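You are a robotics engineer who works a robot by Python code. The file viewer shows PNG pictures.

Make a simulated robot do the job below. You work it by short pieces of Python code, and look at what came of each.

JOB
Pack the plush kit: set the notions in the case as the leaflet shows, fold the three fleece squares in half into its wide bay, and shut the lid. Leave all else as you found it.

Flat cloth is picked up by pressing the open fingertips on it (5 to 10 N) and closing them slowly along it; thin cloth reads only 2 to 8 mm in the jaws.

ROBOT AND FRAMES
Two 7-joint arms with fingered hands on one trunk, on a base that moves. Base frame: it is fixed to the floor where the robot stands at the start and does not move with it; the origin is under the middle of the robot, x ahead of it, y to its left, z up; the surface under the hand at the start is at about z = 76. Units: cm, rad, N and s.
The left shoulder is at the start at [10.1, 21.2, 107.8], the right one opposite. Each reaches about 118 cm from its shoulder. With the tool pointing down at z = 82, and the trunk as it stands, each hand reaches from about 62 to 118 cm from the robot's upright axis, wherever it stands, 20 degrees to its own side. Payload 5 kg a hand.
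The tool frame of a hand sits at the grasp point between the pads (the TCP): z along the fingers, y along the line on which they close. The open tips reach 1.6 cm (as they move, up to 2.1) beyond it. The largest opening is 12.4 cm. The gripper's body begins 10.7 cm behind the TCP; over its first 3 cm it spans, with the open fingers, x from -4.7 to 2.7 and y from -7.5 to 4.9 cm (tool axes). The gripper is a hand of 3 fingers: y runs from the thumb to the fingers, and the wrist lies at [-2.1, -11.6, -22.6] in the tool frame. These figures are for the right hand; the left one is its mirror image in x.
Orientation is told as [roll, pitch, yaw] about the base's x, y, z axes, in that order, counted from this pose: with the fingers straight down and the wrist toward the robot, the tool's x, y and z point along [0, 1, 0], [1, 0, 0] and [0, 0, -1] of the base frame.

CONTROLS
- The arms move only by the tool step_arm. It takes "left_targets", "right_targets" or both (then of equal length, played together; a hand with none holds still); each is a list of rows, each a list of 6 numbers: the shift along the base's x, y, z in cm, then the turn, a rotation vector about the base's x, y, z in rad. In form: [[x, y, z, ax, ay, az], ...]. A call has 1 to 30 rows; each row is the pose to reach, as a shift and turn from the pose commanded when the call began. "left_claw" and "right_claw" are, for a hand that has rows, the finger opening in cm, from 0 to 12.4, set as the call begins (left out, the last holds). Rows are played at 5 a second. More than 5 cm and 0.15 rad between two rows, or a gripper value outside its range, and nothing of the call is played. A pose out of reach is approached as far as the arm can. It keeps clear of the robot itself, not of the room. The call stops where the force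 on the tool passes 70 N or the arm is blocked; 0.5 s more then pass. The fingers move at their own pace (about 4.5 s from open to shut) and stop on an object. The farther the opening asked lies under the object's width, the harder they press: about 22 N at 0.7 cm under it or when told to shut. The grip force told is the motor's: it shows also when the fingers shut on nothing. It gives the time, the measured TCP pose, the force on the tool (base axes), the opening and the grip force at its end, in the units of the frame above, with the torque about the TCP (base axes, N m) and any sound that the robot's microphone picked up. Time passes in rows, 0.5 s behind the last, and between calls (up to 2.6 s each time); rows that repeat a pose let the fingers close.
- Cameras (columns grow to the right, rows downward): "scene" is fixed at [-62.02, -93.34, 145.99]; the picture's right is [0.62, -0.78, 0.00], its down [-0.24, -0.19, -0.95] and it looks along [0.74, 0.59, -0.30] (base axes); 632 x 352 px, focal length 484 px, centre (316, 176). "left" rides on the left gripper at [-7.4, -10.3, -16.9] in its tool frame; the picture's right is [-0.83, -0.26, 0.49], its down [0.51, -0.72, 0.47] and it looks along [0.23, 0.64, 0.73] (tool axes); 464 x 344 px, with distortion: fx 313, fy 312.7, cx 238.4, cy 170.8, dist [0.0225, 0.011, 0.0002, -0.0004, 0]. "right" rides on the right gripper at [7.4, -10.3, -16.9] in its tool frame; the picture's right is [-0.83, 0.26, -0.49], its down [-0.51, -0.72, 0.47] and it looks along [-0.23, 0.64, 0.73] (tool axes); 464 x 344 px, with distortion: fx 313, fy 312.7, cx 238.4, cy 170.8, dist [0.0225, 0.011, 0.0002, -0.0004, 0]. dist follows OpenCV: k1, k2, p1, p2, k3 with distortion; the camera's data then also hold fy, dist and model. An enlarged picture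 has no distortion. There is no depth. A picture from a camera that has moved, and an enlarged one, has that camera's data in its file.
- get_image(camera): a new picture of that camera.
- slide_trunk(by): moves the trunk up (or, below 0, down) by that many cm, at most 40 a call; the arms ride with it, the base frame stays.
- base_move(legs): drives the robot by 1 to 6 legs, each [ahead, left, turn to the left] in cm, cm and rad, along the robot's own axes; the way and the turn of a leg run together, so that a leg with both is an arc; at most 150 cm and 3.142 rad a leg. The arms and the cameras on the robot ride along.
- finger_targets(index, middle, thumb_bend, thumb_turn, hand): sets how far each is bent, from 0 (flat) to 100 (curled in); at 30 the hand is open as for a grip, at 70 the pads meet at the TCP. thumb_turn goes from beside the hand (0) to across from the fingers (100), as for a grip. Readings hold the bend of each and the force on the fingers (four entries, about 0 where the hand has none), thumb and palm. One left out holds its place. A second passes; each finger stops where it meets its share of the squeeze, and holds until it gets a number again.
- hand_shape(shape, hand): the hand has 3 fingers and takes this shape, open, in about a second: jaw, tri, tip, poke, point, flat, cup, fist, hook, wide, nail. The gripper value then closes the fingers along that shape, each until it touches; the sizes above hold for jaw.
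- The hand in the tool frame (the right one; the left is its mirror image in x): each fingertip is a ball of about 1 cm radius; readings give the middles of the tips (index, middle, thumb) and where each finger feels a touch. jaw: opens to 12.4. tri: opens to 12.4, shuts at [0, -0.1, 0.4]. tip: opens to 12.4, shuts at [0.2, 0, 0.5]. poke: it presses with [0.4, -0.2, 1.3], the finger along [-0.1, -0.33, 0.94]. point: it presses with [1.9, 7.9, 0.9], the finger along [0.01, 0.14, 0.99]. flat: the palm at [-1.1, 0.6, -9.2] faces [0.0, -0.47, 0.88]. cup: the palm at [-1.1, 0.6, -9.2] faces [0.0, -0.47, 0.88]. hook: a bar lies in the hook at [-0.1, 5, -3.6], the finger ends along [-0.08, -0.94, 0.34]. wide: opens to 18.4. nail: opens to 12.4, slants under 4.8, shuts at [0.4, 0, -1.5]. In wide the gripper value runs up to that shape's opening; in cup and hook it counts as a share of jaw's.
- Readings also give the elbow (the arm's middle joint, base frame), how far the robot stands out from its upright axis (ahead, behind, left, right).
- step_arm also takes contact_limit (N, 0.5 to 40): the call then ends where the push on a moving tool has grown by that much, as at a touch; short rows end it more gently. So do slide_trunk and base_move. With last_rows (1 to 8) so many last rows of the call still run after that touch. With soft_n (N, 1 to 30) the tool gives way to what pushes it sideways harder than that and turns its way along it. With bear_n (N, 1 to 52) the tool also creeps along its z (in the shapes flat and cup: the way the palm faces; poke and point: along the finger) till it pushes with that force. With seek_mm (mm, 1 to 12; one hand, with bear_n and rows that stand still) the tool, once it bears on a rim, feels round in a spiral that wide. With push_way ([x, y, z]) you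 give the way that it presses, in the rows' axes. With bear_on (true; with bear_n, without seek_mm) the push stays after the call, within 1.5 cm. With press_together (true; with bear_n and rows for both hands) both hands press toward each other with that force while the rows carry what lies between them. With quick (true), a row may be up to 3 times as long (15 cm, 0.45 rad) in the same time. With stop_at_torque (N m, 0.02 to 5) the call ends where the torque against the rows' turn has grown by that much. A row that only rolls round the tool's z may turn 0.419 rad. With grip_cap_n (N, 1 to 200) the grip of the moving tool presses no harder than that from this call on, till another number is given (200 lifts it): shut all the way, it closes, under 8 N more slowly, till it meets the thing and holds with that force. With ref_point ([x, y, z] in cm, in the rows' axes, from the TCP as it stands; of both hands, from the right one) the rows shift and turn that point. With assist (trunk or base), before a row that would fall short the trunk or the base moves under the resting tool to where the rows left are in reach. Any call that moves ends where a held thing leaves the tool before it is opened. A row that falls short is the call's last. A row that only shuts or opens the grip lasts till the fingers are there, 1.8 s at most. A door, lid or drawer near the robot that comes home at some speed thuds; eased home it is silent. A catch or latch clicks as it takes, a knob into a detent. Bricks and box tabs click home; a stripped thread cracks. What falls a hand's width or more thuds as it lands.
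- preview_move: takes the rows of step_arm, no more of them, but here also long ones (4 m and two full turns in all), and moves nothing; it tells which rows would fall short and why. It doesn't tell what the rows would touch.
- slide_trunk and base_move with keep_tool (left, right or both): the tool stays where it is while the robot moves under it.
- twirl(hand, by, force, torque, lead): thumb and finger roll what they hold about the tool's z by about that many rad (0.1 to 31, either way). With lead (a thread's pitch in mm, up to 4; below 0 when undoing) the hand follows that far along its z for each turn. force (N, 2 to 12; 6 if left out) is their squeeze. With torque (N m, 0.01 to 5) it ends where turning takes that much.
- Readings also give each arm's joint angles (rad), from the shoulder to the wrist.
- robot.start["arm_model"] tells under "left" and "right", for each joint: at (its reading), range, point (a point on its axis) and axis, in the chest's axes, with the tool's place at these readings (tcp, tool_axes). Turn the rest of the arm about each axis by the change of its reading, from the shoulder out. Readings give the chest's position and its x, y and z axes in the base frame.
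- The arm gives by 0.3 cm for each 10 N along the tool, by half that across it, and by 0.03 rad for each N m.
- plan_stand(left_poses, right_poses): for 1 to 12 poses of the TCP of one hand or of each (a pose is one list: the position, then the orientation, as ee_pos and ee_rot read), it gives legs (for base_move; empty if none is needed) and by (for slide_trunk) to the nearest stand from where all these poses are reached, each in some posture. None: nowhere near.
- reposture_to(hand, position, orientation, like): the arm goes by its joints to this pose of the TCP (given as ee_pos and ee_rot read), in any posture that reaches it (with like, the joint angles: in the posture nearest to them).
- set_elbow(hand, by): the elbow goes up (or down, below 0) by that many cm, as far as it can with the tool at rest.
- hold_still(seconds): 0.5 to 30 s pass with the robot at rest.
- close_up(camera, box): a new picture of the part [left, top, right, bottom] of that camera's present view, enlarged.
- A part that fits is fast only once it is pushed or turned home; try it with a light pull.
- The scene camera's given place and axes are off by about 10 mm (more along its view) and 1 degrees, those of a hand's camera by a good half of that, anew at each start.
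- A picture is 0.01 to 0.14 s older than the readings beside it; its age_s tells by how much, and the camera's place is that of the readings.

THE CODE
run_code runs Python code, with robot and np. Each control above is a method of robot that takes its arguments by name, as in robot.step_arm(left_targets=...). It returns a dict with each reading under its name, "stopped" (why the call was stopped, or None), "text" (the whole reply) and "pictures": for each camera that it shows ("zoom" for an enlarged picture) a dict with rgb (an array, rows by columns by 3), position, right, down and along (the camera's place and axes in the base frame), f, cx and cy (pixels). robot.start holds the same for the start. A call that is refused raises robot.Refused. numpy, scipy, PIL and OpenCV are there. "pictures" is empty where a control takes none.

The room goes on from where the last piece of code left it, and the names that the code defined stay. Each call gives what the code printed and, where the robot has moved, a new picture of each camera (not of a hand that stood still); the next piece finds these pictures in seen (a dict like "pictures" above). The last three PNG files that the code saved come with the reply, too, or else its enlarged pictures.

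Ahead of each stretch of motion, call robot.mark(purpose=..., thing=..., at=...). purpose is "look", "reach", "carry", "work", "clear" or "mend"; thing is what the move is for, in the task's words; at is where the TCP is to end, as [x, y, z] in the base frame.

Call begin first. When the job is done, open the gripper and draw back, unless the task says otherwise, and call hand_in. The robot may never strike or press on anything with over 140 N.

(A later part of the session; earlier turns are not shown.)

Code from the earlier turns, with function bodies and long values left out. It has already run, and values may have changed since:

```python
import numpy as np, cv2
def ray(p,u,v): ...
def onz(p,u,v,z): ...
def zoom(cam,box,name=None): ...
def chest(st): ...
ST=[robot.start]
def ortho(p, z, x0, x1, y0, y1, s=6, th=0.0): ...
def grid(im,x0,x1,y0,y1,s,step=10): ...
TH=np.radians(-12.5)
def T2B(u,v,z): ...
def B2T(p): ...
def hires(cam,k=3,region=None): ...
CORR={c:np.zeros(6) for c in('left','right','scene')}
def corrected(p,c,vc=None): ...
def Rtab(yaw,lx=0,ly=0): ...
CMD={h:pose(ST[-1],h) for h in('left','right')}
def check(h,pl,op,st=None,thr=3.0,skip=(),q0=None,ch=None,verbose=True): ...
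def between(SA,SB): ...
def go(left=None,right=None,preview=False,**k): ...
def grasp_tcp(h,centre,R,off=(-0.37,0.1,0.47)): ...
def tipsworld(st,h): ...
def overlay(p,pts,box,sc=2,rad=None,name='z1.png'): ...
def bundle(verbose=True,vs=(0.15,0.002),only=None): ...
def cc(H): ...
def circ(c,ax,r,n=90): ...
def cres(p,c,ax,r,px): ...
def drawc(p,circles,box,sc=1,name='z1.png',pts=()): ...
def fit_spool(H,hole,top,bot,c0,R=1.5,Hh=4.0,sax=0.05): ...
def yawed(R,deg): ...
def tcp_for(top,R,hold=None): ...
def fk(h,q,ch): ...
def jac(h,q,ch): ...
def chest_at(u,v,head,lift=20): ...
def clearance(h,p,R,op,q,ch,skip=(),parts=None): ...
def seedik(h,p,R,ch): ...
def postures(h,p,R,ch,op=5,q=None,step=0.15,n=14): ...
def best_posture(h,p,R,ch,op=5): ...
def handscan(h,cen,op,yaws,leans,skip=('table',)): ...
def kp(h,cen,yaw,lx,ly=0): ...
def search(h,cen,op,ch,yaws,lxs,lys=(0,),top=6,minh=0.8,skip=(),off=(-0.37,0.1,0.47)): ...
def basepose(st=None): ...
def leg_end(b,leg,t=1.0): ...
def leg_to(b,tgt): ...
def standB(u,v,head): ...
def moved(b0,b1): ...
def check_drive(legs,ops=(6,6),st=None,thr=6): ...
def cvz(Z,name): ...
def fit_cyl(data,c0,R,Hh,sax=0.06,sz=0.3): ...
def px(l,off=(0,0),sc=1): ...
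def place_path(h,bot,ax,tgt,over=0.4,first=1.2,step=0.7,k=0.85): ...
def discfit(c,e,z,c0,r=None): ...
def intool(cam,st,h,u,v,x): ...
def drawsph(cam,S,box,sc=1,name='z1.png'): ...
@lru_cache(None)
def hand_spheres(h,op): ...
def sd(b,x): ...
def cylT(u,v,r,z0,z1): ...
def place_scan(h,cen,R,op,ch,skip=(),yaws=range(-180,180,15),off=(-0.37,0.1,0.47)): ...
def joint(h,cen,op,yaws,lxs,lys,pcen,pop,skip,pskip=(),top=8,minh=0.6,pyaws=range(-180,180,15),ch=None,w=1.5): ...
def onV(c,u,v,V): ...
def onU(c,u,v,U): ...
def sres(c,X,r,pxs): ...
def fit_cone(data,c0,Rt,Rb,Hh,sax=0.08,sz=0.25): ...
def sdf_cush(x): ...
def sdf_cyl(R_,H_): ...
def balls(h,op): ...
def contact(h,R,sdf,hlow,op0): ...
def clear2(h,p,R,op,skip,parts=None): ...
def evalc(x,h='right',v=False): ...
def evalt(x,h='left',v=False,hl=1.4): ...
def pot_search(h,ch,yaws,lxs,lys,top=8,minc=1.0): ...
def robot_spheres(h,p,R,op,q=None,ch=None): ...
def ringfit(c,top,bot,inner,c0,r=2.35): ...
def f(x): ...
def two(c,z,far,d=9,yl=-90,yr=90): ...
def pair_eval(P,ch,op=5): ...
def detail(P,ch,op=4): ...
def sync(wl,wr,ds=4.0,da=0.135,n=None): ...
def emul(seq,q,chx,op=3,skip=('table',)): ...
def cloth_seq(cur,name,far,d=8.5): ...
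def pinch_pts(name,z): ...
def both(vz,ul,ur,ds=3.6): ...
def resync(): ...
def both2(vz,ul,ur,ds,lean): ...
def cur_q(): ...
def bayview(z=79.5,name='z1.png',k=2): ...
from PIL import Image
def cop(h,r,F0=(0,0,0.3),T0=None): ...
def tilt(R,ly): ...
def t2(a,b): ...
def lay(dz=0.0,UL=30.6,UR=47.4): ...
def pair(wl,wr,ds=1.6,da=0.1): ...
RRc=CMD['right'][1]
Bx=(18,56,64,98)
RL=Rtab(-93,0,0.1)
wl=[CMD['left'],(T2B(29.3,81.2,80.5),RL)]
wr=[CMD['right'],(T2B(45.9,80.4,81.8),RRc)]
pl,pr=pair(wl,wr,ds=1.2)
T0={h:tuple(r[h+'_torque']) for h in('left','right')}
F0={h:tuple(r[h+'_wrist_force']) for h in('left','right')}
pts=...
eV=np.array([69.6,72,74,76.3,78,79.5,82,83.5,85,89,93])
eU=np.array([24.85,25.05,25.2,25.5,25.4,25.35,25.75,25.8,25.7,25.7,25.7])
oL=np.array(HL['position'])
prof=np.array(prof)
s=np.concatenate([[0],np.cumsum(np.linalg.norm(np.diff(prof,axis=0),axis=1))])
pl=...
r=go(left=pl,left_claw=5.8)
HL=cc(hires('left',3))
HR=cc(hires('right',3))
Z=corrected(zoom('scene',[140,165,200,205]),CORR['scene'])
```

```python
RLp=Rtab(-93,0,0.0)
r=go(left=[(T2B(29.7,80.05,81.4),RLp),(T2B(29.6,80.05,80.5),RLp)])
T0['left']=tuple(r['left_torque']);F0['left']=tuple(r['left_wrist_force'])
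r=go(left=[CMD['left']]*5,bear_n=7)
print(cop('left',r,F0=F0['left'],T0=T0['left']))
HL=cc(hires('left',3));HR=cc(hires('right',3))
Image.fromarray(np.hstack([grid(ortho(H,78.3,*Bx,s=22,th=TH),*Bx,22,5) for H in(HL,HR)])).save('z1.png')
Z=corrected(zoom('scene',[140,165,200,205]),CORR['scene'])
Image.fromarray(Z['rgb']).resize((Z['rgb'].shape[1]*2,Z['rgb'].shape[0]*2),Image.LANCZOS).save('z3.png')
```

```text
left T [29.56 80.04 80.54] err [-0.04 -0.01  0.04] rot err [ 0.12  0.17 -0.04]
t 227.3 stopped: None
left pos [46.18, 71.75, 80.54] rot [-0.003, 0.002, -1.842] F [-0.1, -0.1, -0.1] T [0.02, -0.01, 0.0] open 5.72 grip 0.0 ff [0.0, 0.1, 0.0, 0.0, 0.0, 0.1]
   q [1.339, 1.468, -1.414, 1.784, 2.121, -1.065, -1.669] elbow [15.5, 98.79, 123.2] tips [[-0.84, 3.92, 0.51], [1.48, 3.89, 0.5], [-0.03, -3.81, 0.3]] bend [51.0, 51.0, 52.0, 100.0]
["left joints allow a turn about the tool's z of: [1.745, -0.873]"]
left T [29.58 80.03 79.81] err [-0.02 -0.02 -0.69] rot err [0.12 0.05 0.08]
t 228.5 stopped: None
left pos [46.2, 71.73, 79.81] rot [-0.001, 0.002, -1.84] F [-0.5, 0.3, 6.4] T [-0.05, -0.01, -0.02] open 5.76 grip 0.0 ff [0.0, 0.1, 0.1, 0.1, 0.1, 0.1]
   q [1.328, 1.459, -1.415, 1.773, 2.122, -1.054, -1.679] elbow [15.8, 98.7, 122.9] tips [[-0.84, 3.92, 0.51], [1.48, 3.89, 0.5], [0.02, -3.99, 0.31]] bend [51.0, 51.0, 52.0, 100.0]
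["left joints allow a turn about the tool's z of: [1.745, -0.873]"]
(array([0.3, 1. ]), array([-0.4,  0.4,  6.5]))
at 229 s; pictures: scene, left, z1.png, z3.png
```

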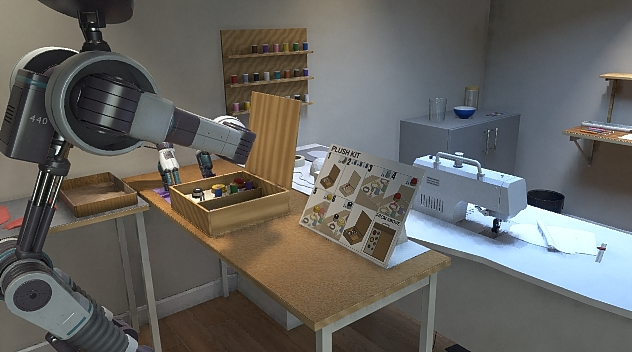

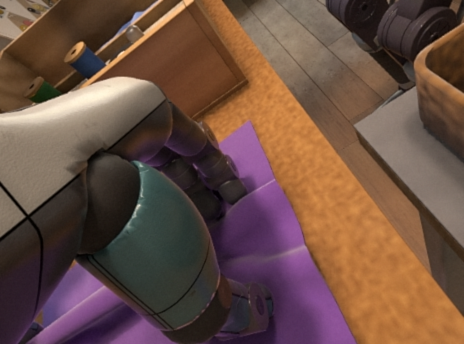

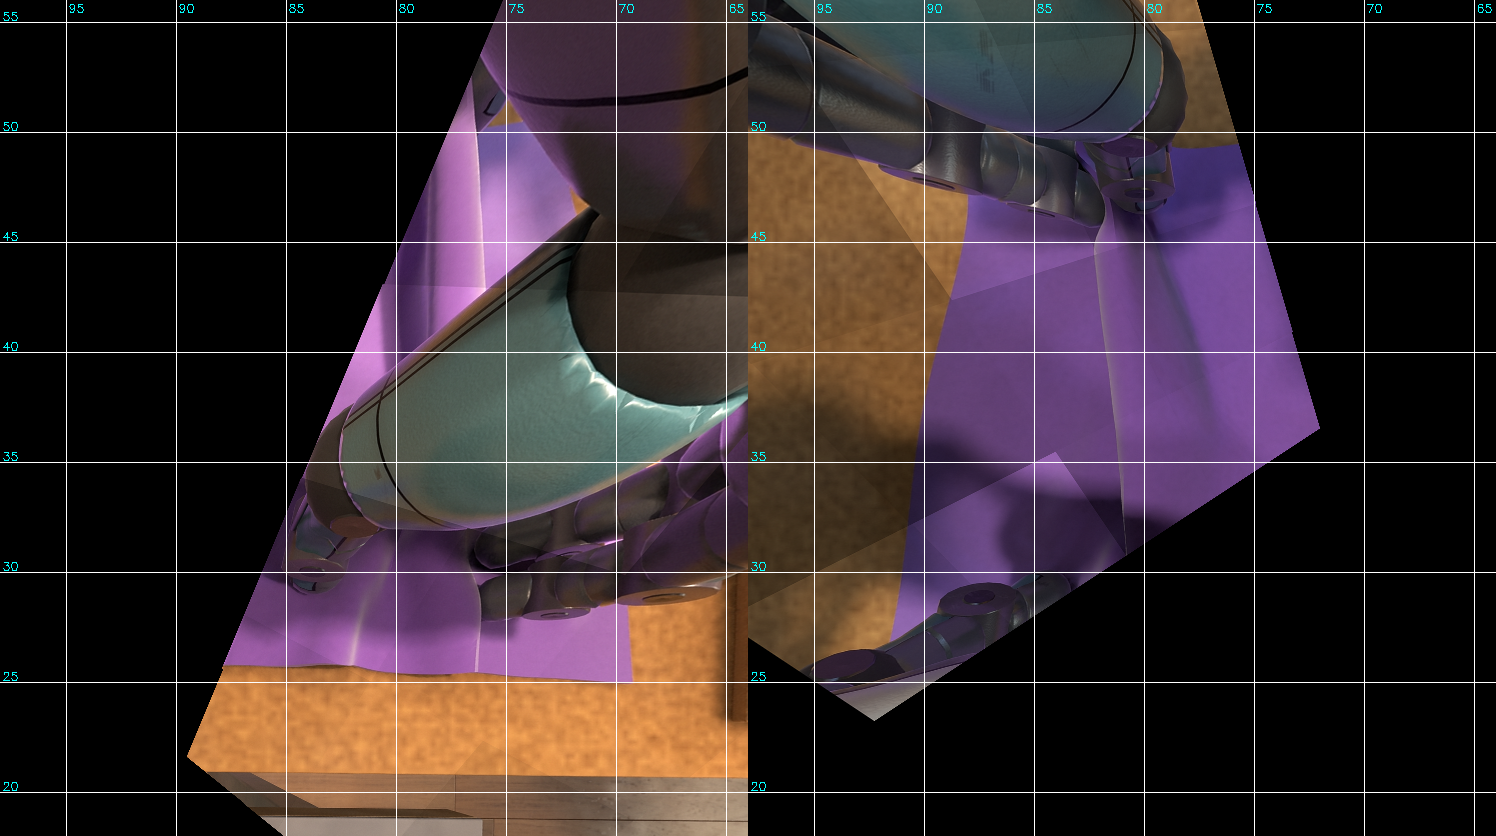

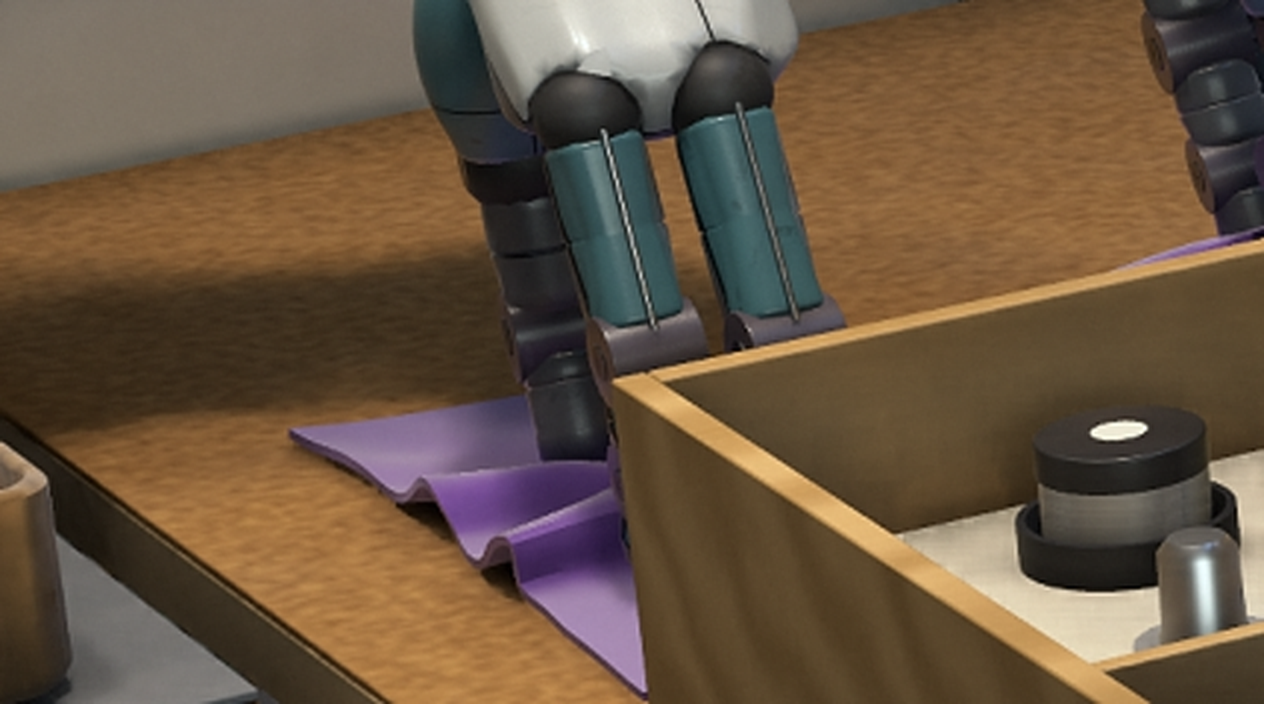

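```python
r=go(left=[CMD['left']]*14,left_claw=0,bear_n=7,grip_cap_n=20)
HL=cc(hires('left',3));HR=cc(hires('right',3))
Image.fromarray(np.hstack([grid(ortho(H,78.3,*Bx,s=22,th=TH),*Bx,22,5) for H in(HL,HR)])).save('z1.png')
Image.fromarray(np.hstack([HL['rgb'][300:1032,400:1200],HR['rgb'][0:732,0:800]])).save('z2.png')
Z=corrected(zoom('scene',[140,165,200,205]),CORR['scene'])
Image.fromarray(Z['rgb']).resize((Z['rgb'].shape[1]*2,Z['rgb'].shape[0]*2),Image.LANCZOS).save('z3.png')
```

```text
left T [29.54 80.03 79.83] err [-0.04  0.    0.02] rot err [-0.1   0.23 -0.11]
t 232.9 stopped: None
left pos [46.16, 71.74, 79.83] rot [-0.005, 0.0, -1.842] F [-1.4, -1.5, 8.2] T [-0.04, 0.07, 0.0] open 0.42 grip 19.8 ff [0.0, 0.1, 0.1, 0.0, 0.0, 0.1]
   q [1.326, 1.459, -1.414, 1.773, 2.122, -1.058, -1.677] elbow [15.81, 98.73, 122.82] tips [[-0.76, 1.0, 0.47], [1.55, 0.98, 0.21], [-0.11, -0.94, 0.21]] bend [69.0, 71.0, 69.0, 100.0]
["left joints allow a turn about the tool's z of: [1.745, -0.873]"]
at 233 s; pictures: scene, left, z1.png, z2.png, z3.png
```

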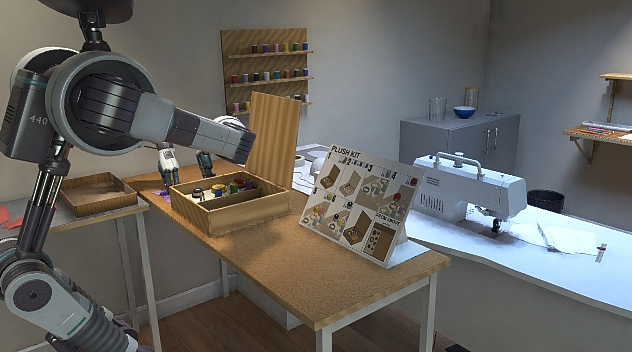

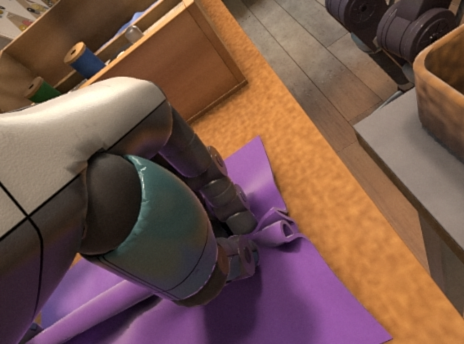

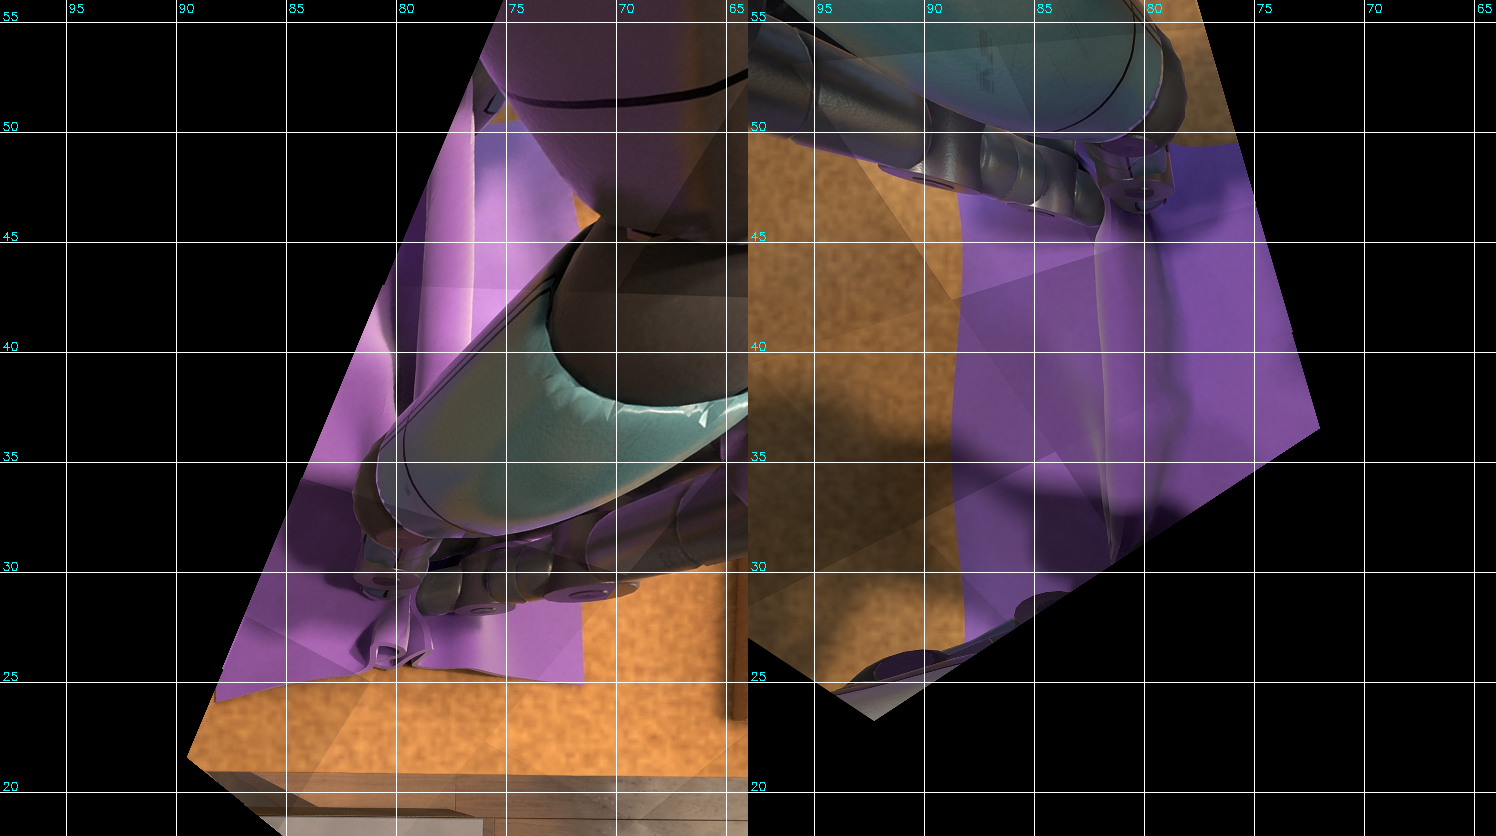

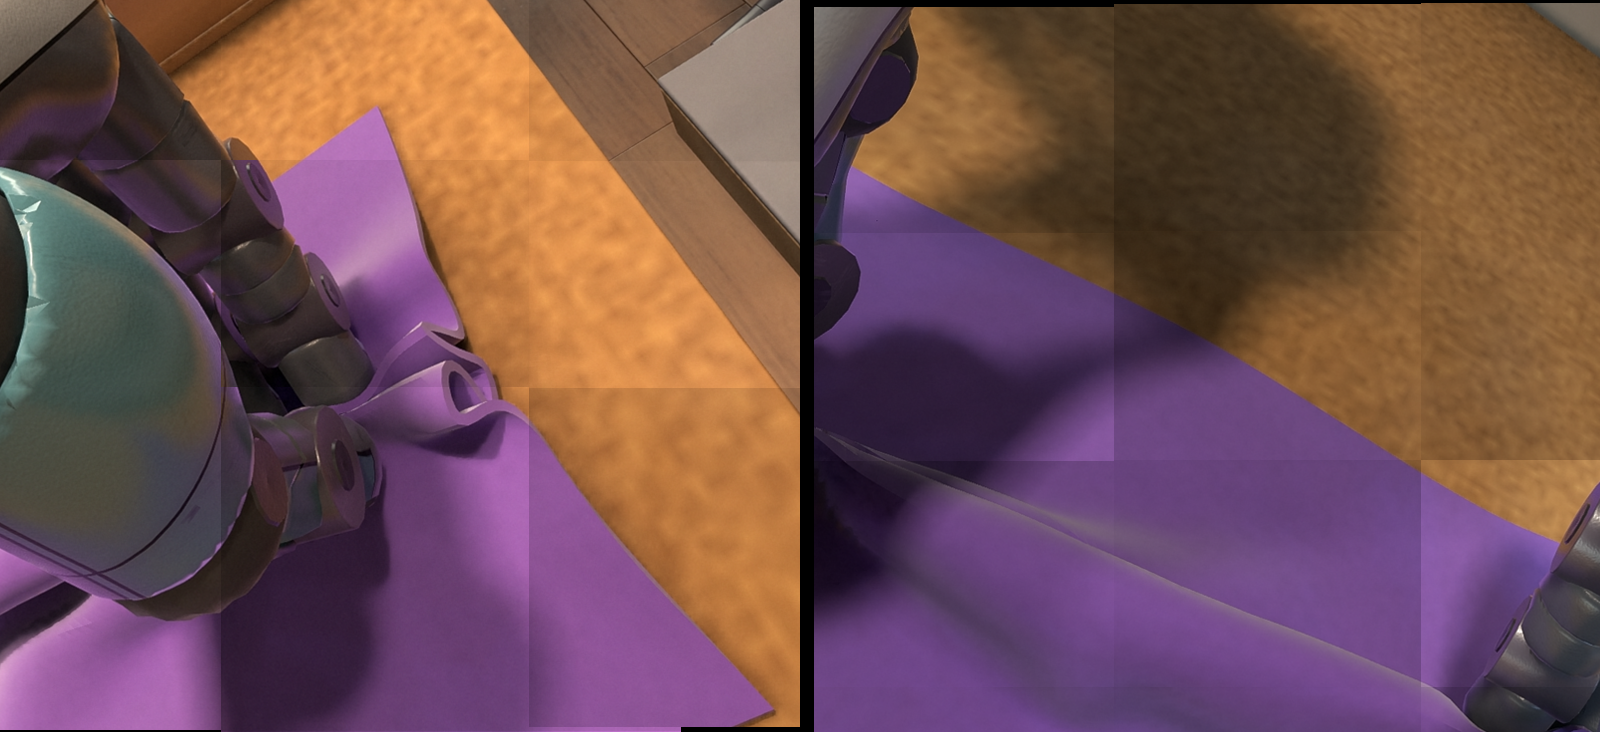

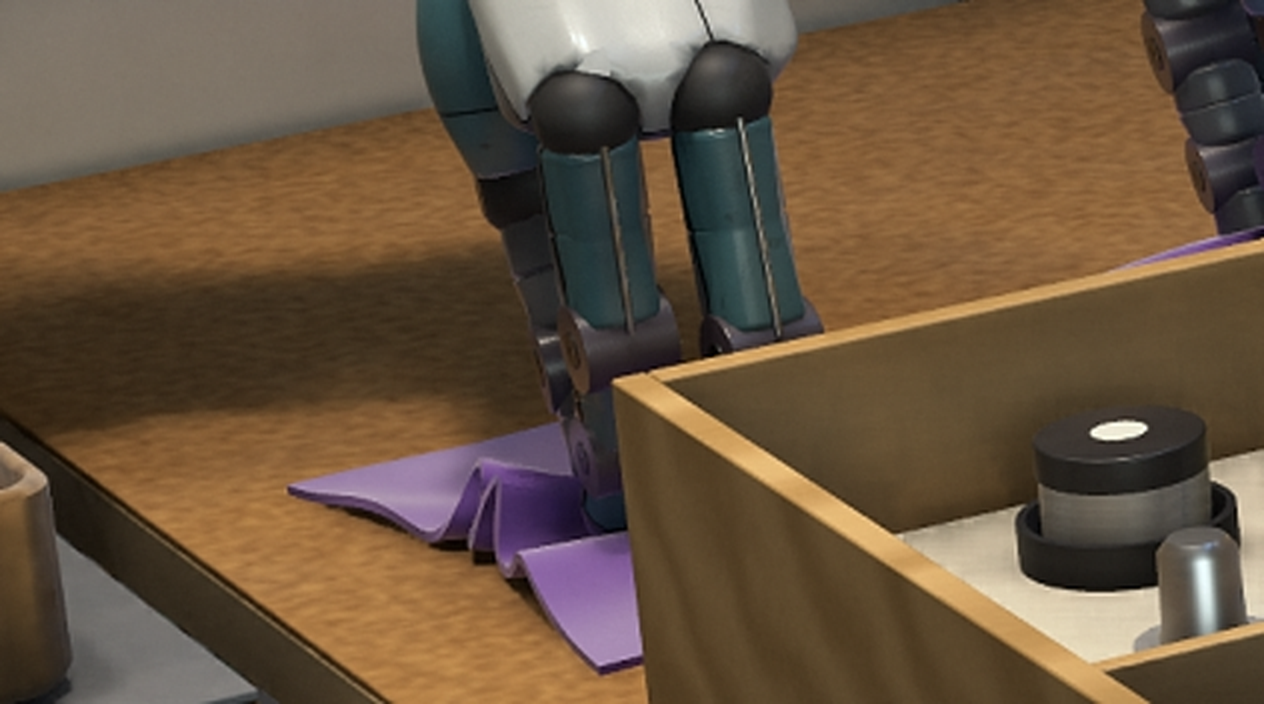

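```python
RLc=CMD['left'][1]
wl=[CMD['left'],(T2B(29.6,80.03,82.6),RLc),(T2B(29.6,80.0,87),RLc),(T2B(29.7,79.0,98),Rtab(-91))]
wr=[CMD['right'],(T2B(45.7,80.35,82.8),RRc),(T2B(45.7,80.3,86.8),RRc),(T2B(45.8,79.2,97.7),Rtab(89))]
pl,pr=pair(wl,wr,ds=[1.2,1.8,2.8])
print(len(pl))
robot.mark(purpose='carry',thing='purple fleece square',at=[float(x) for x in T2B(47.0,38,101)])
r=go(left=pl,right=pr)
resync()
HL=cc(hires('left',2));HR=cc(hires('right',2))
Image.fromarray(np.hstack([HL['rgb'],HR['rgb']])).save('z2.png')
Z=corrected(zoom('scene',[125,125,265,215]),CORR['scene'])
Image.fromarray(Z['rgb']).resize((Z['rgb'].shape[1]*2,Z['rgb'].shape[0]*2),Image.LANCZOS).save('z1.png')
```

```text
10
left T [29.72 79.04 97.68] err [ 0.02  0.04 -0.32] rot err [-0.   -0.11 -0.09]
right T [45.79 79.16 97.64] err [-0.01 -0.04 -0.06] rot err [ 0.12  0.11 -0.18]
t 235.4 stopped: None
left pos [46.12, 70.73, 97.68] rot [0.002, 0.0, -1.808] F [0.3, -0.1, -0.2] T [0.0, 0.05, -0.02] open 0.2 grip 19.9 ff [0.1, 0.0, 0.1, 0.1, 0.0, 0.0]
   q [1.468, 1.588, -1.229, 1.939, 2.166, -1.265, -1.44] elbow [11.4, 100.2, 127.61] tips [[-0.79, 0.9, 0.66], [1.47, 0.7, 0.2], [-0.15, -1.07, 0.27]] bend [69.0, 71.0, 69.0, 100.0]
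right pos [61.84, 67.37, 97.64] rot [0.002, -0.002, 1.332] F [-0.4, -0.4, -0.5] T [0.1, -0.08, -0.02] open 0.18 grip 20.2 ff [0.0, 0.0, 0.0, 0.1, 0.0, 0.0]
   q [1.808, -0.188, -1.504, 1.157, 1.497, -0.953, -0.202] elbow [40.61, 16.31, 119.99] tips [[0.38, 0.45, 0.52], [-1.56, 0.69, 0.22], [-0.37, -1.54, 0.33]] bend [69.0, 71.0, 66.0, 100.0]
["left joints allow a turn about the tool's z of: [1.92, -3.142]", "right joints allow a turn about the tool's z of: [1.222, -0.698]"]
at 236 s; pictures: scene, right, left, z2.png, z1.png
```

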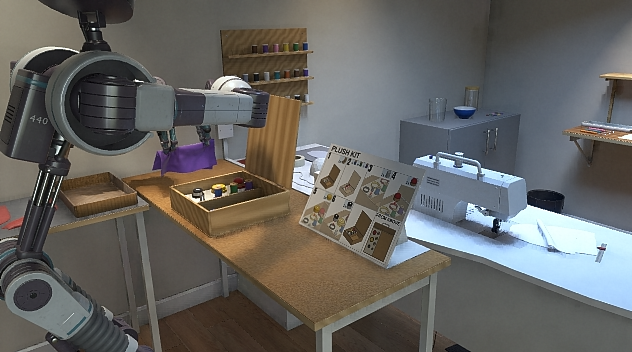

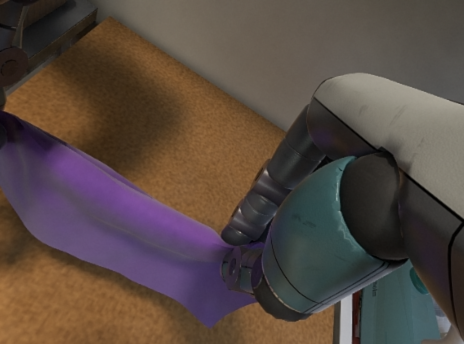

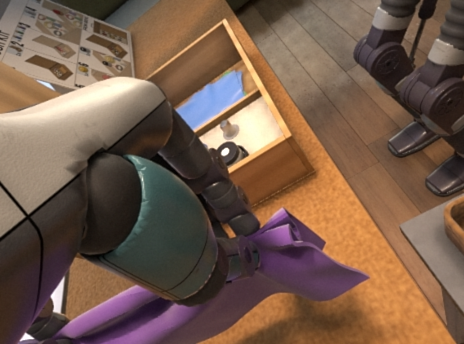

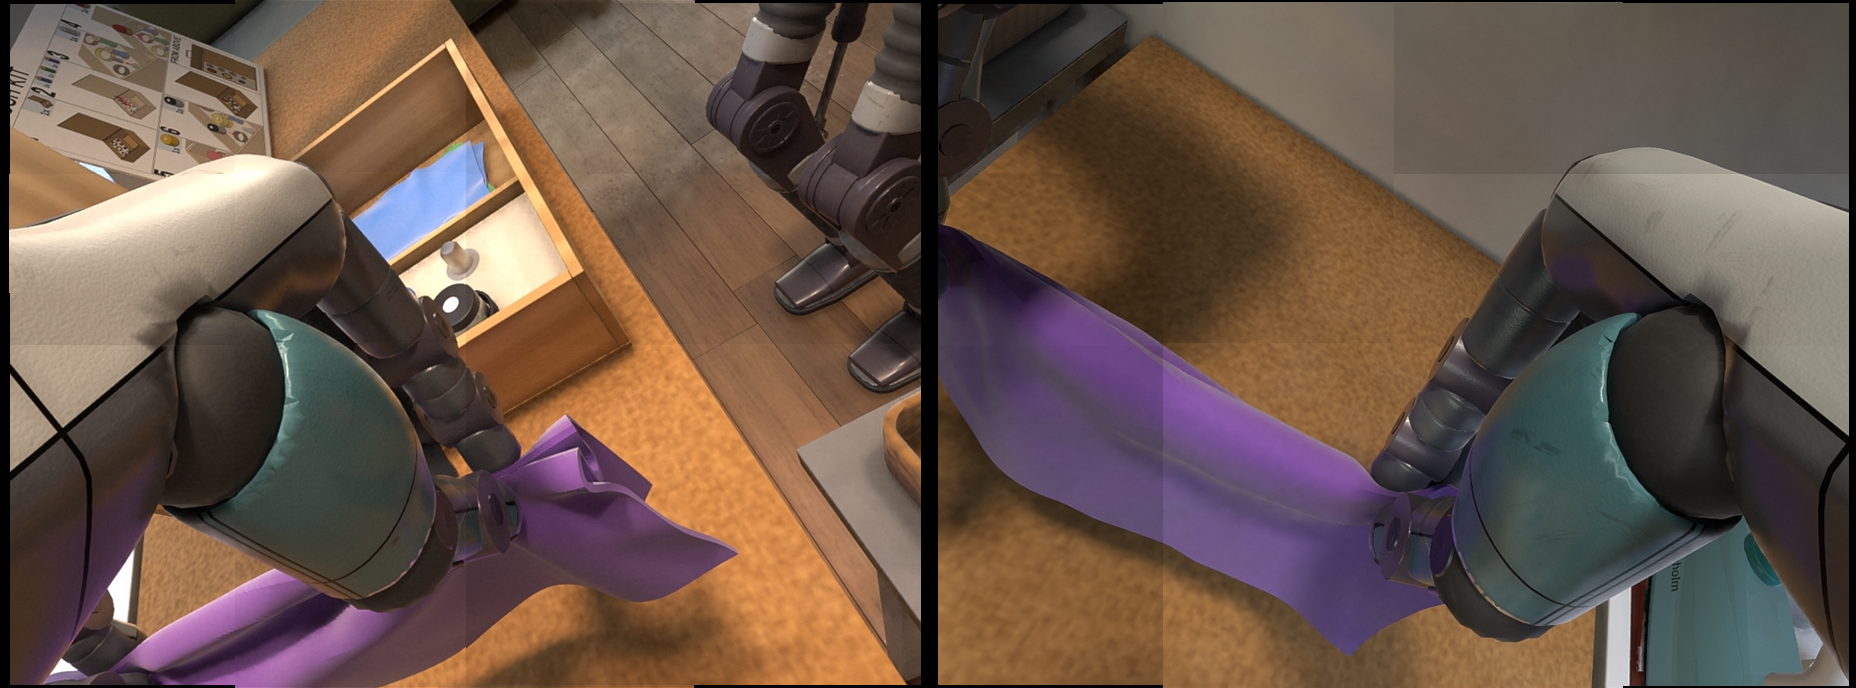

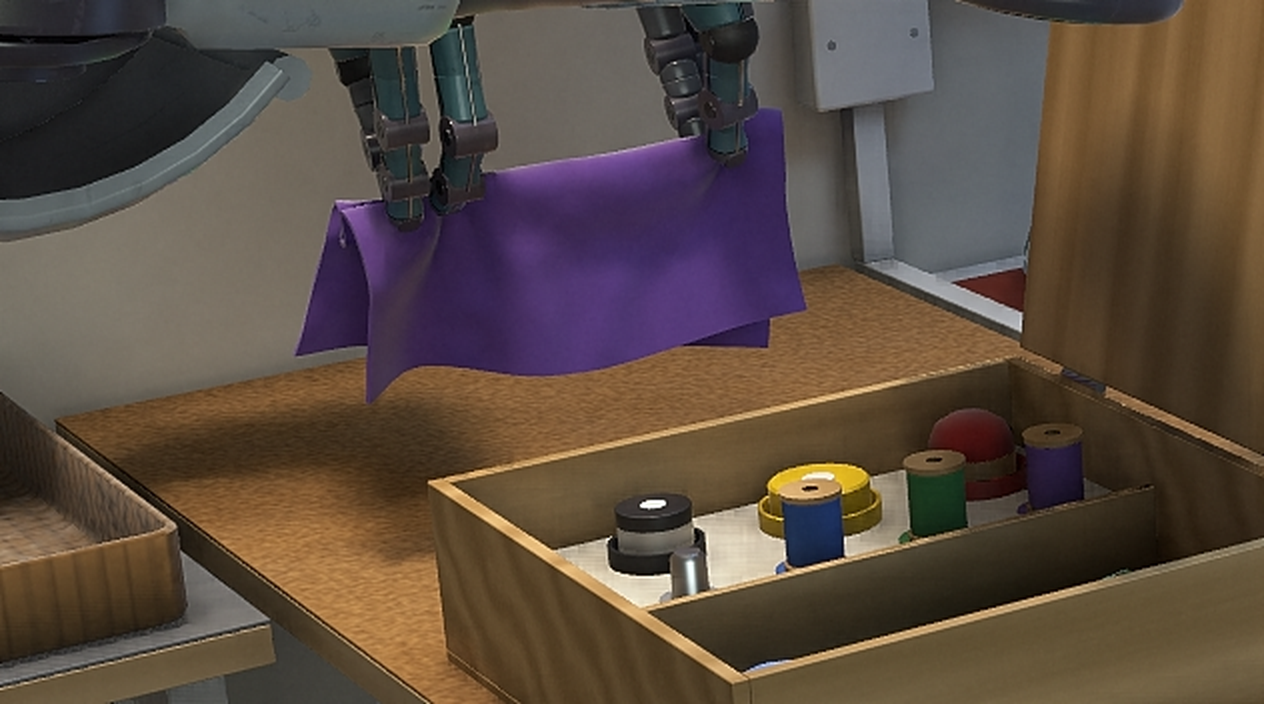

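```python
print('near +V corner',t2((Z,296/2,356/2),(HL,738,553)))
print('near -V corner',t2((Z,368/2,404/2),(HL,652,487)))
print('far -V corner',t2((Z,806/2,309/2),(HR,1350-928,655)))
for nm,(u,v),V in (('far top',(781,110),79),('far other',(768,347),79),('far other',(768,347),80),('far other',(768,347),78),('mid low',(545,375),78),('near top',(338,201),79),('near low',(420,366),78)):
    print(nm,onV(Z,u/2,v/2,V))
```

```text
near +V corner (array([23.83, 82.35, 89.25]), array([0.03, 0.03]))
near -V corner (array([25.65, 77.8 , 87.36]), array([0.02, 0.02]))
far -V corner (array([49.53, 76.27, 87.91]), array([0.13, 0.13]))
far top [50.56 79.   98.4 ]
far other [48.56 79.   85.39]
far other [49.04 80.   85.06]
far other [48.07 78.   85.71]
mid low [35.25 78.   86.82]
near top [25.81 79.   97.78]
near low [28.63 78.   88.71]
at 236 s; pictures: none, as the robot has not moved
```

```python
wl=[CMD['left'],(T2B(30.0,75,101.2),Rtab(-89)),(T2B(30.7,63,102.3),Rtab(-84)),(T2B(31.3,48,102.3),Rtab(-78)),(T2B(31.5,37.2,101.0),Rtab(-75))]
wr=[CMD['right'],(T2B(46.07,75.2,101.3),Rtab(90)),(T2B(46.77,63.4,102.5),Rtab(93,0,-2)),(T2B(47.35,48.7,102.5),Rtab(96,0,-5)),(T2B(47.55,38.2,101.2),Rtab(98,0,-7))]
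pl,pr=pair(wl,wr,ds=[2.6,3.2,3.2,2.6])
print(len(pl),[round(float(np.linalg.norm(a[0]-b[0])),2) for a,b in zip(pl,pr)])
ch=chest(ST[-1])
q=emul([('carry',(pl,pr))],cur_q(),ch,op=1)
go(left=pl,right=pr,preview=True)
```

```text
16 [16.07, 16.07, 16.07, 16.07, 16.08, 16.08, 16.07, 16.07, 16.07, 16.07, 16.07, 16.07, 16.07, 16.07, 16.08, 16.08]
carry:  l err0.00 j4:0.15 (9.2, 'wall', 'elbow') elb[ 16.  90. 118.] | r err0.00 j2:0.23 (5.0, 'lid', 'fore') elb[ 31. -15. 117.] | (6.5, 'body', 'cam', 0)
['every row is in reach']
at 236 s; pictures: scene
```

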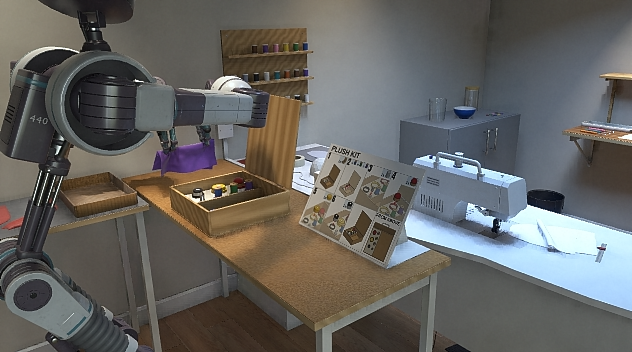

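```python
r=go(left=pl,right=pr)
HL=cc(hires('left',2));HR=cc(hires('right',2))
Image.fromarray(np.hstack([HL['rgb'],HR['rgb']])).save('z2.png')
Z=corrected(zoom('scene',[170,130,330,250]),CORR['scene'])
Image.fromarray(Z['rgb']).resize((Z['rgb'].shape[1]*2,Z['rgb'].shape[0]*2),Image.LANCZOS).save('z1.png')
```

```text
left T [ 31.5   37.23 101.  ] err [-0.    0.03  0.  ] rot err [-0.03  0.11  0.01]
right T [ 47.52  38.26 101.3 ] err [-0.03  0.06  0.1 ] rot err [ 0.02 -0.23  0.36]
t 239.8 stopped: None
left pos [38.81, 29.53, 101.0] rot [-0.002, 0.0, -1.527] F [0.0, 0.3, -0.2] T [-0.07, -0.01, 0.01] open 0.2 grip 20.4 ff [0.0, 0.0, 0.0, 0.1, 0.0, 0.1]
   q [1.628, 0.946, -1.29, 2.358, 1.408, -1.063, 0.017] elbow [35.59, 84.8, 118.09] tips [[-0.79, 0.9, 0.66], [1.47, 0.7, 0.2], [-0.1, -1.13, 0.31]] bend [69.0, 71.0, 69.0, 100.0]
right pos [54.67, 27.07, 101.3] rot [-0.004, -0.122, 1.499] F [-0.3, 0.0, -0.1] T [0.02, -0.05, -0.02] open 0.18 grip 19.7 ff [0.1, 0.0, 0.1, 0.1, 0.0, 0.1]
   q [1.716, 0.661, -1.34, 1.813, 1.815, -1.035, -0.649] elbow [27.19, -21.0, 118.0] tips [[0.38, 0.45, 0.52], [-1.56, 0.69, 0.22], [-0.37, -1.54, 0.33]] bend [69.0, 71.0, 66.0, 100.0]
["left joints allow a turn about the tool's z of: [3.491, -0.524]", "right joints allow a turn about the tool's z of: [3.142, -2.618]"]
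at 240 s; pictures: scene, right, left, z2.png, z1.png
```

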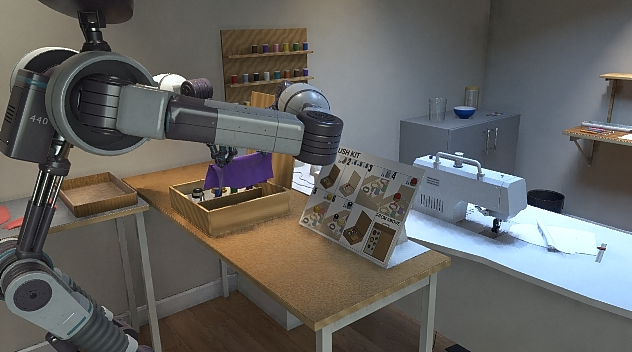

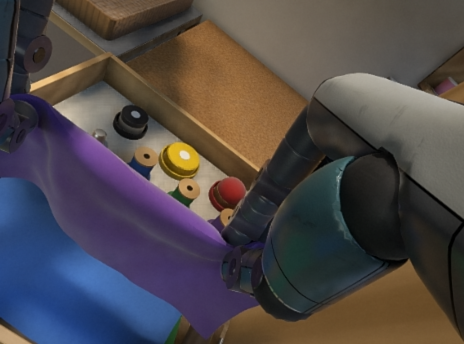

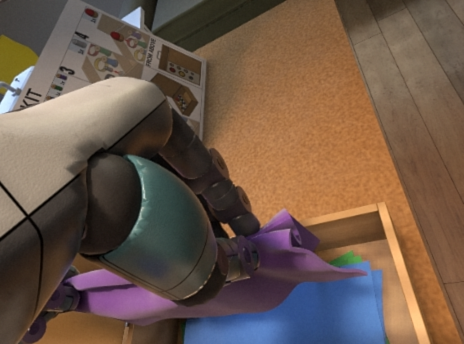

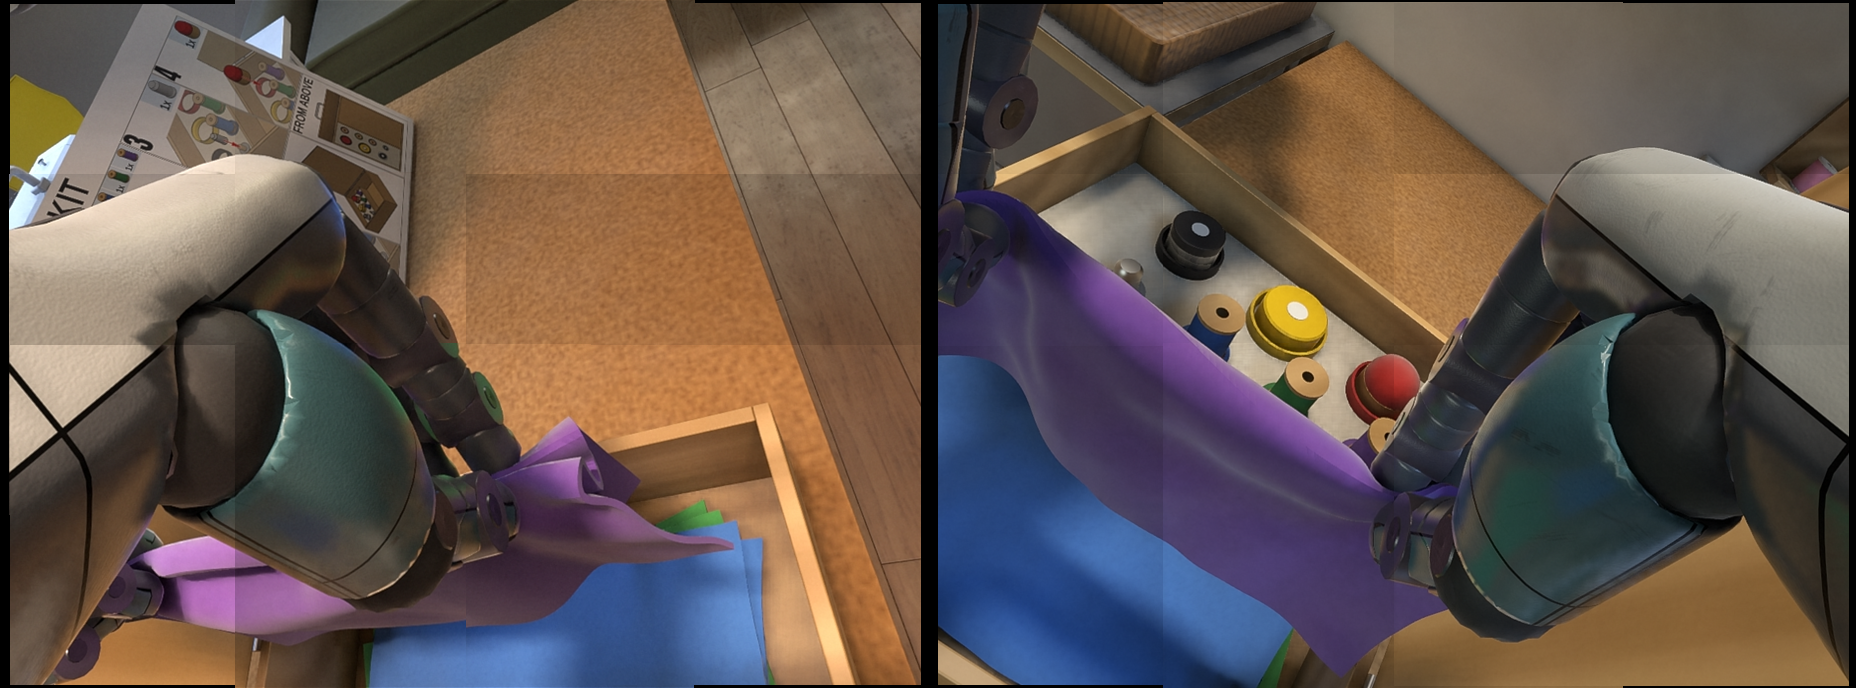

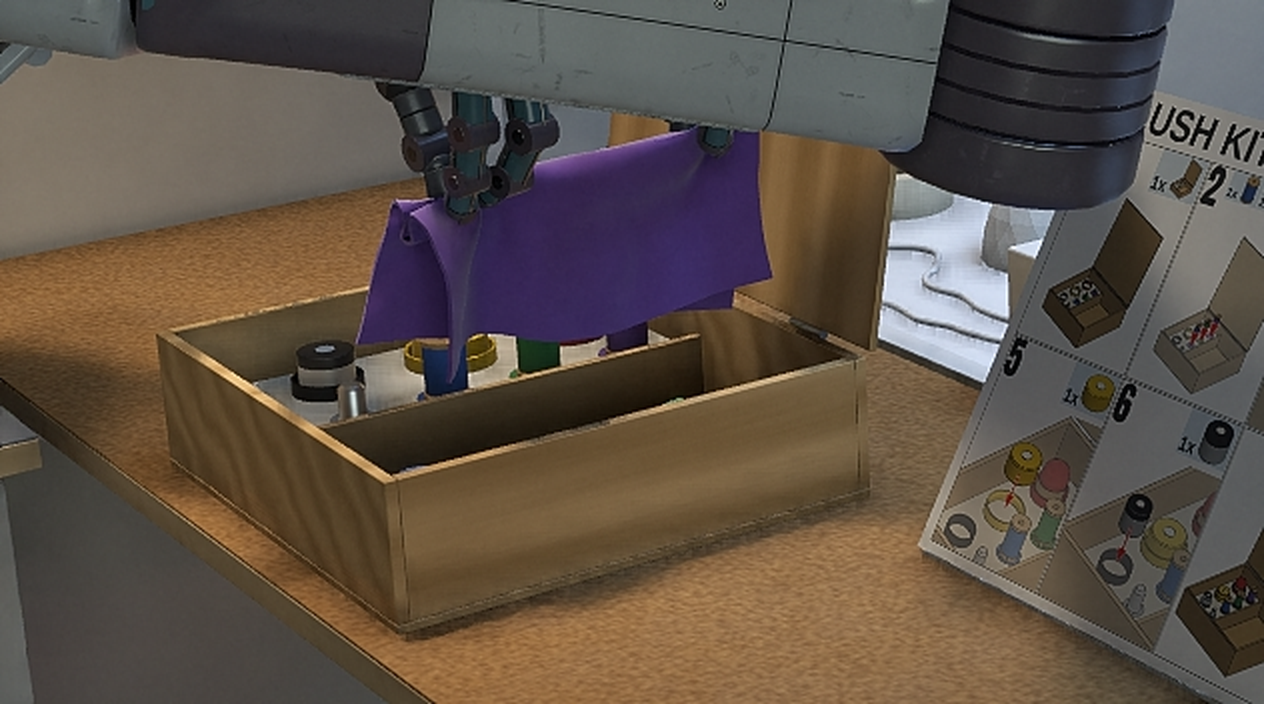

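```python
print('near +V corner',t2((Z,356/2,345/2),(HL,734,546)))
print('near -V corner',t2((Z,450/2,381/2),(HL,640,485)))
print('far -V corner',t2((Z,772/2,276/2),(HR,1342-928,676)))
print('far +V corner',t2((Z,733/2,308/2),(HL,290,645)))
print('near low +V',[B2T(onz(HL,530,622,z)) for z in(90,91,92)])
print(onV(Z,560/2,343/2,37),onV(Z,759/2,135/2,38.5))
```

```text
near +V corner (array([24.91, 38.51, 92.63]), array([0.01, 0.01]))
near -V corner (array([28.53, 34.62, 90.6 ]), array([0.07, 0.07]))
far -V corner (array([51.5 , 36.11, 91.52]), array([0.16, 0.16]))
far +V corner (array([50.43, 38.77, 89.05]), array([0.02, 0.02]))
near low +V [array([34.79, 39.59, 90.  ]), array([34.33, 39.78, 91.  ]), array([33.87, 39.97, 92.  ])]
[37.1  37.   90.29] [52.8  38.5  99.86]
at 240 s; pictures: none, as the robot has not moved
```

```python
UL,UR=31.4,47.45
L=[(36.2,96.8,-75,-2),(33.4,93.3,-75,-7),(32.7,90.8,-75,-10),(34.3,89.6,-77,-9),(36.6,87.3,-81,-7),(39.3,84.6,-86,-4),(41.8,82.4,-89,-3)]
Rr=[(37.1,97.0,98,-9),(33.9,93.6,98,-11),(32.9,91.4,98,-12),(34.8,90.2,97,-13),(37.4,87.8,95,-15),(40.2,85.0,93,-17),(42.7,82.6,92,-18)]
wl=[CMD['left']]+[(T2B(UL,v,z),Rtab(y,0,l)) for v,z,y,l in L]
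wr=[CMD['right']]+[(T2B(UR,v,z),Rtab(y,0,l)) for v,z,y,l in Rr]
pl,pr=pair(wl,wr,ds=[2.4,2,1.4,1.4,1.6,1.6,1.4])
for a,b in zip(pl,pr): print(B2T(a[0]),B2T(b[0]),round(float(np.linalg.norm(a[0]-b[0])),2))
ch=chest(ST[-1])
check('left',pl,1.0,thr=2.5,skip=('bay','table','floor'));check('right',pr,1.0,thr=2.5,skip=('bay','table','floor'))
check('left',pl[-1:],2.5,thr=2.5,skip=('bay','table','floor'));check('right',pr[-1:],2.2,thr=2.5,skip=('bay','table','floor'))
q=emul([('lay',(pl,pr))],cur_q(),ch,op=1,skip=('bay','table','floor'))
go(left=pl,right=pr,preview=True)
```

```text
[31.45 36.98 99.48] [47.5  37.96 99.67] 16.08
[31.4  36.38 97.27] [47.45 37.3  97.46] 16.08
[31.4  35.38 95.57] [47.45 36.19 95.79] 16.07
[31.4  33.99 94.17] [47.45 34.62 94.41] 16.06
[31.4  33.2  92.79] [47.45 33.63 93.14] 16.06
[31.4  32.78 91.39] [47.45 33.01 91.93] 16.06
[31.4  32.92 90.42] [47.45 33.16 91.03] 16.06
[31.4  34.11 89.74] [47.45 34.58 90.34] 16.07
[31.4  35.13 88.82] [47.45 35.75 89.4 ] 16.07
[31.4  36.15 87.76] [47.45 36.9  88.28] 16.08
[31.4 37.2 86.7] [47.45 38.04 87.18] 16.08
[31.4  38.28 85.6 ] [47.45 39.16 86.05] 16.08
[31.4  39.33 84.57] [47.45 40.23 84.97] 16.08
[31.4  40.34 83.65] [47.45 41.25 83.98] 16.08
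[31.4  41.32 82.8 ] [47.45 42.23 83.04] 16.08
[31.4 41.8 82.4] [47.45 42.7  82.6 ] 16.08
left 16 rows ikerr 0.000 {'wallR': (1.4, 'tip', 9), 'div': (2.5, 'thumb', 15)} q [ 1.41  1.01 -1.46  2.15  1.49 -0.81 -0.62] elbowT [ 11.19  92.07 112.53]
right 16 rows ikerr 0.000 {'wallR': (2.1, 'tip', 7), 'div': (1.9, 'tip', 15), 'lid': (2.5, 'wrist', 15)} q [ 1.41  0.61 -1.37  1.68  1.76 -0.7  -0.85] elbowT [ 27.26 -12.7  106.02]
left 1 rows ikerr 0.000 {'div': (1.9, 'tip', 0)} q [ 1.39  1.01 -1.45  2.15  1.49 -0.82 -0.62] elbowT [ 11.06  92.05 112.28]
right 1 rows ikerr 0.000 {'lid': (2.5, 'wrist', 0), 'div': (1.5, 'tip', 0)} q [ 1.4   0.61 -1.35  1.68  1.75 -0.71 -0.85] elbowT [ 27.06 -12.63 105.61]
lay:  l err0.00 j4:0.16 (1.4, 'wallR', 'tip') elb[ 11.  92. 113.] | r err0.00 j4:0.70 (1.9, 'div', 'tip') elb[ 27. -13. 106.] | (8.5, 'body', 'body', 1)
['every row is in reach']
at 240 s; pictures: scene
```

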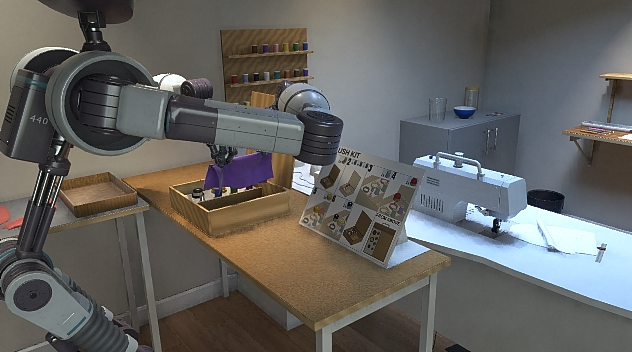

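```python
robot.mark(purpose='work',thing='purple fleece square: lay it folded in the wide bay',at=[float(x) for x in pr[-1][0]])
r=go(left=pl[:12],right=pr[:12])
HL=cc(hires('left',2));HR=cc(hires('right',2))
Image.fromarray(np.hstack([HL['rgb'],HR['rgb']])).save('z2.png')
bayview(80.5)
```

```text
left T [31.39 38.32 85.55] err [-0.01  0.05 -0.05] rot err [-0.1   0.36  0.01]
right T [47.46 39.3  86.15] err [0.01 0.15 0.1 ] rot err [-0.29 -0.23  0.26]
t 243.3 stopped: None
left pos [38.94, 30.62, 85.55] rot [-0.006, -0.091, -1.685] F [0.0, 0.1, 0.5] T [0.03, -0.02, 0.01] open 0.18 grip 20.1 ff [0.0, 0.1, 0.1, 0.0, 0.0, 0.0]
   q [1.414, 0.979, -1.429, 2.208, 1.398, -0.796, -0.414] elbow [31.79, 86.38, 112.18] tips [[-0.79, 0.9, 0.66], [1.47, 0.7, 0.2], [-0.1, -1.13, 0.31]] bend [69.0, 71.0, 69.0, 100.0]
right pos [54.84, 28.1, 86.15] rot [-0.004, -0.278, 1.424] F [-0.5, -0.1, 0.2] T [-0.01, -0.07, -0.06] open 0.08 grip 20.0 ff [0.0, 0.0, 0.1, 0.0, 0.0, 0.0]
   q [1.464, 0.67, -1.363, 1.735, 1.796, -0.778, -0.853] elbow [23.3, -20.71, 108.69] tips [[0.38, 0.45, 0.52], [-1.56, 0.69, 0.22], [-0.31, -1.43, 0.31]] bend [69.0, 71.0, 67.0, 100.0]
["left joints allow a turn about the tool's z of: [3.316, -1.92]", "right joints allow a turn about the tool's z of: [3.142, -2.618]"]
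at 243 s; pictures: scene, right, left, z2.png, z1.png
```

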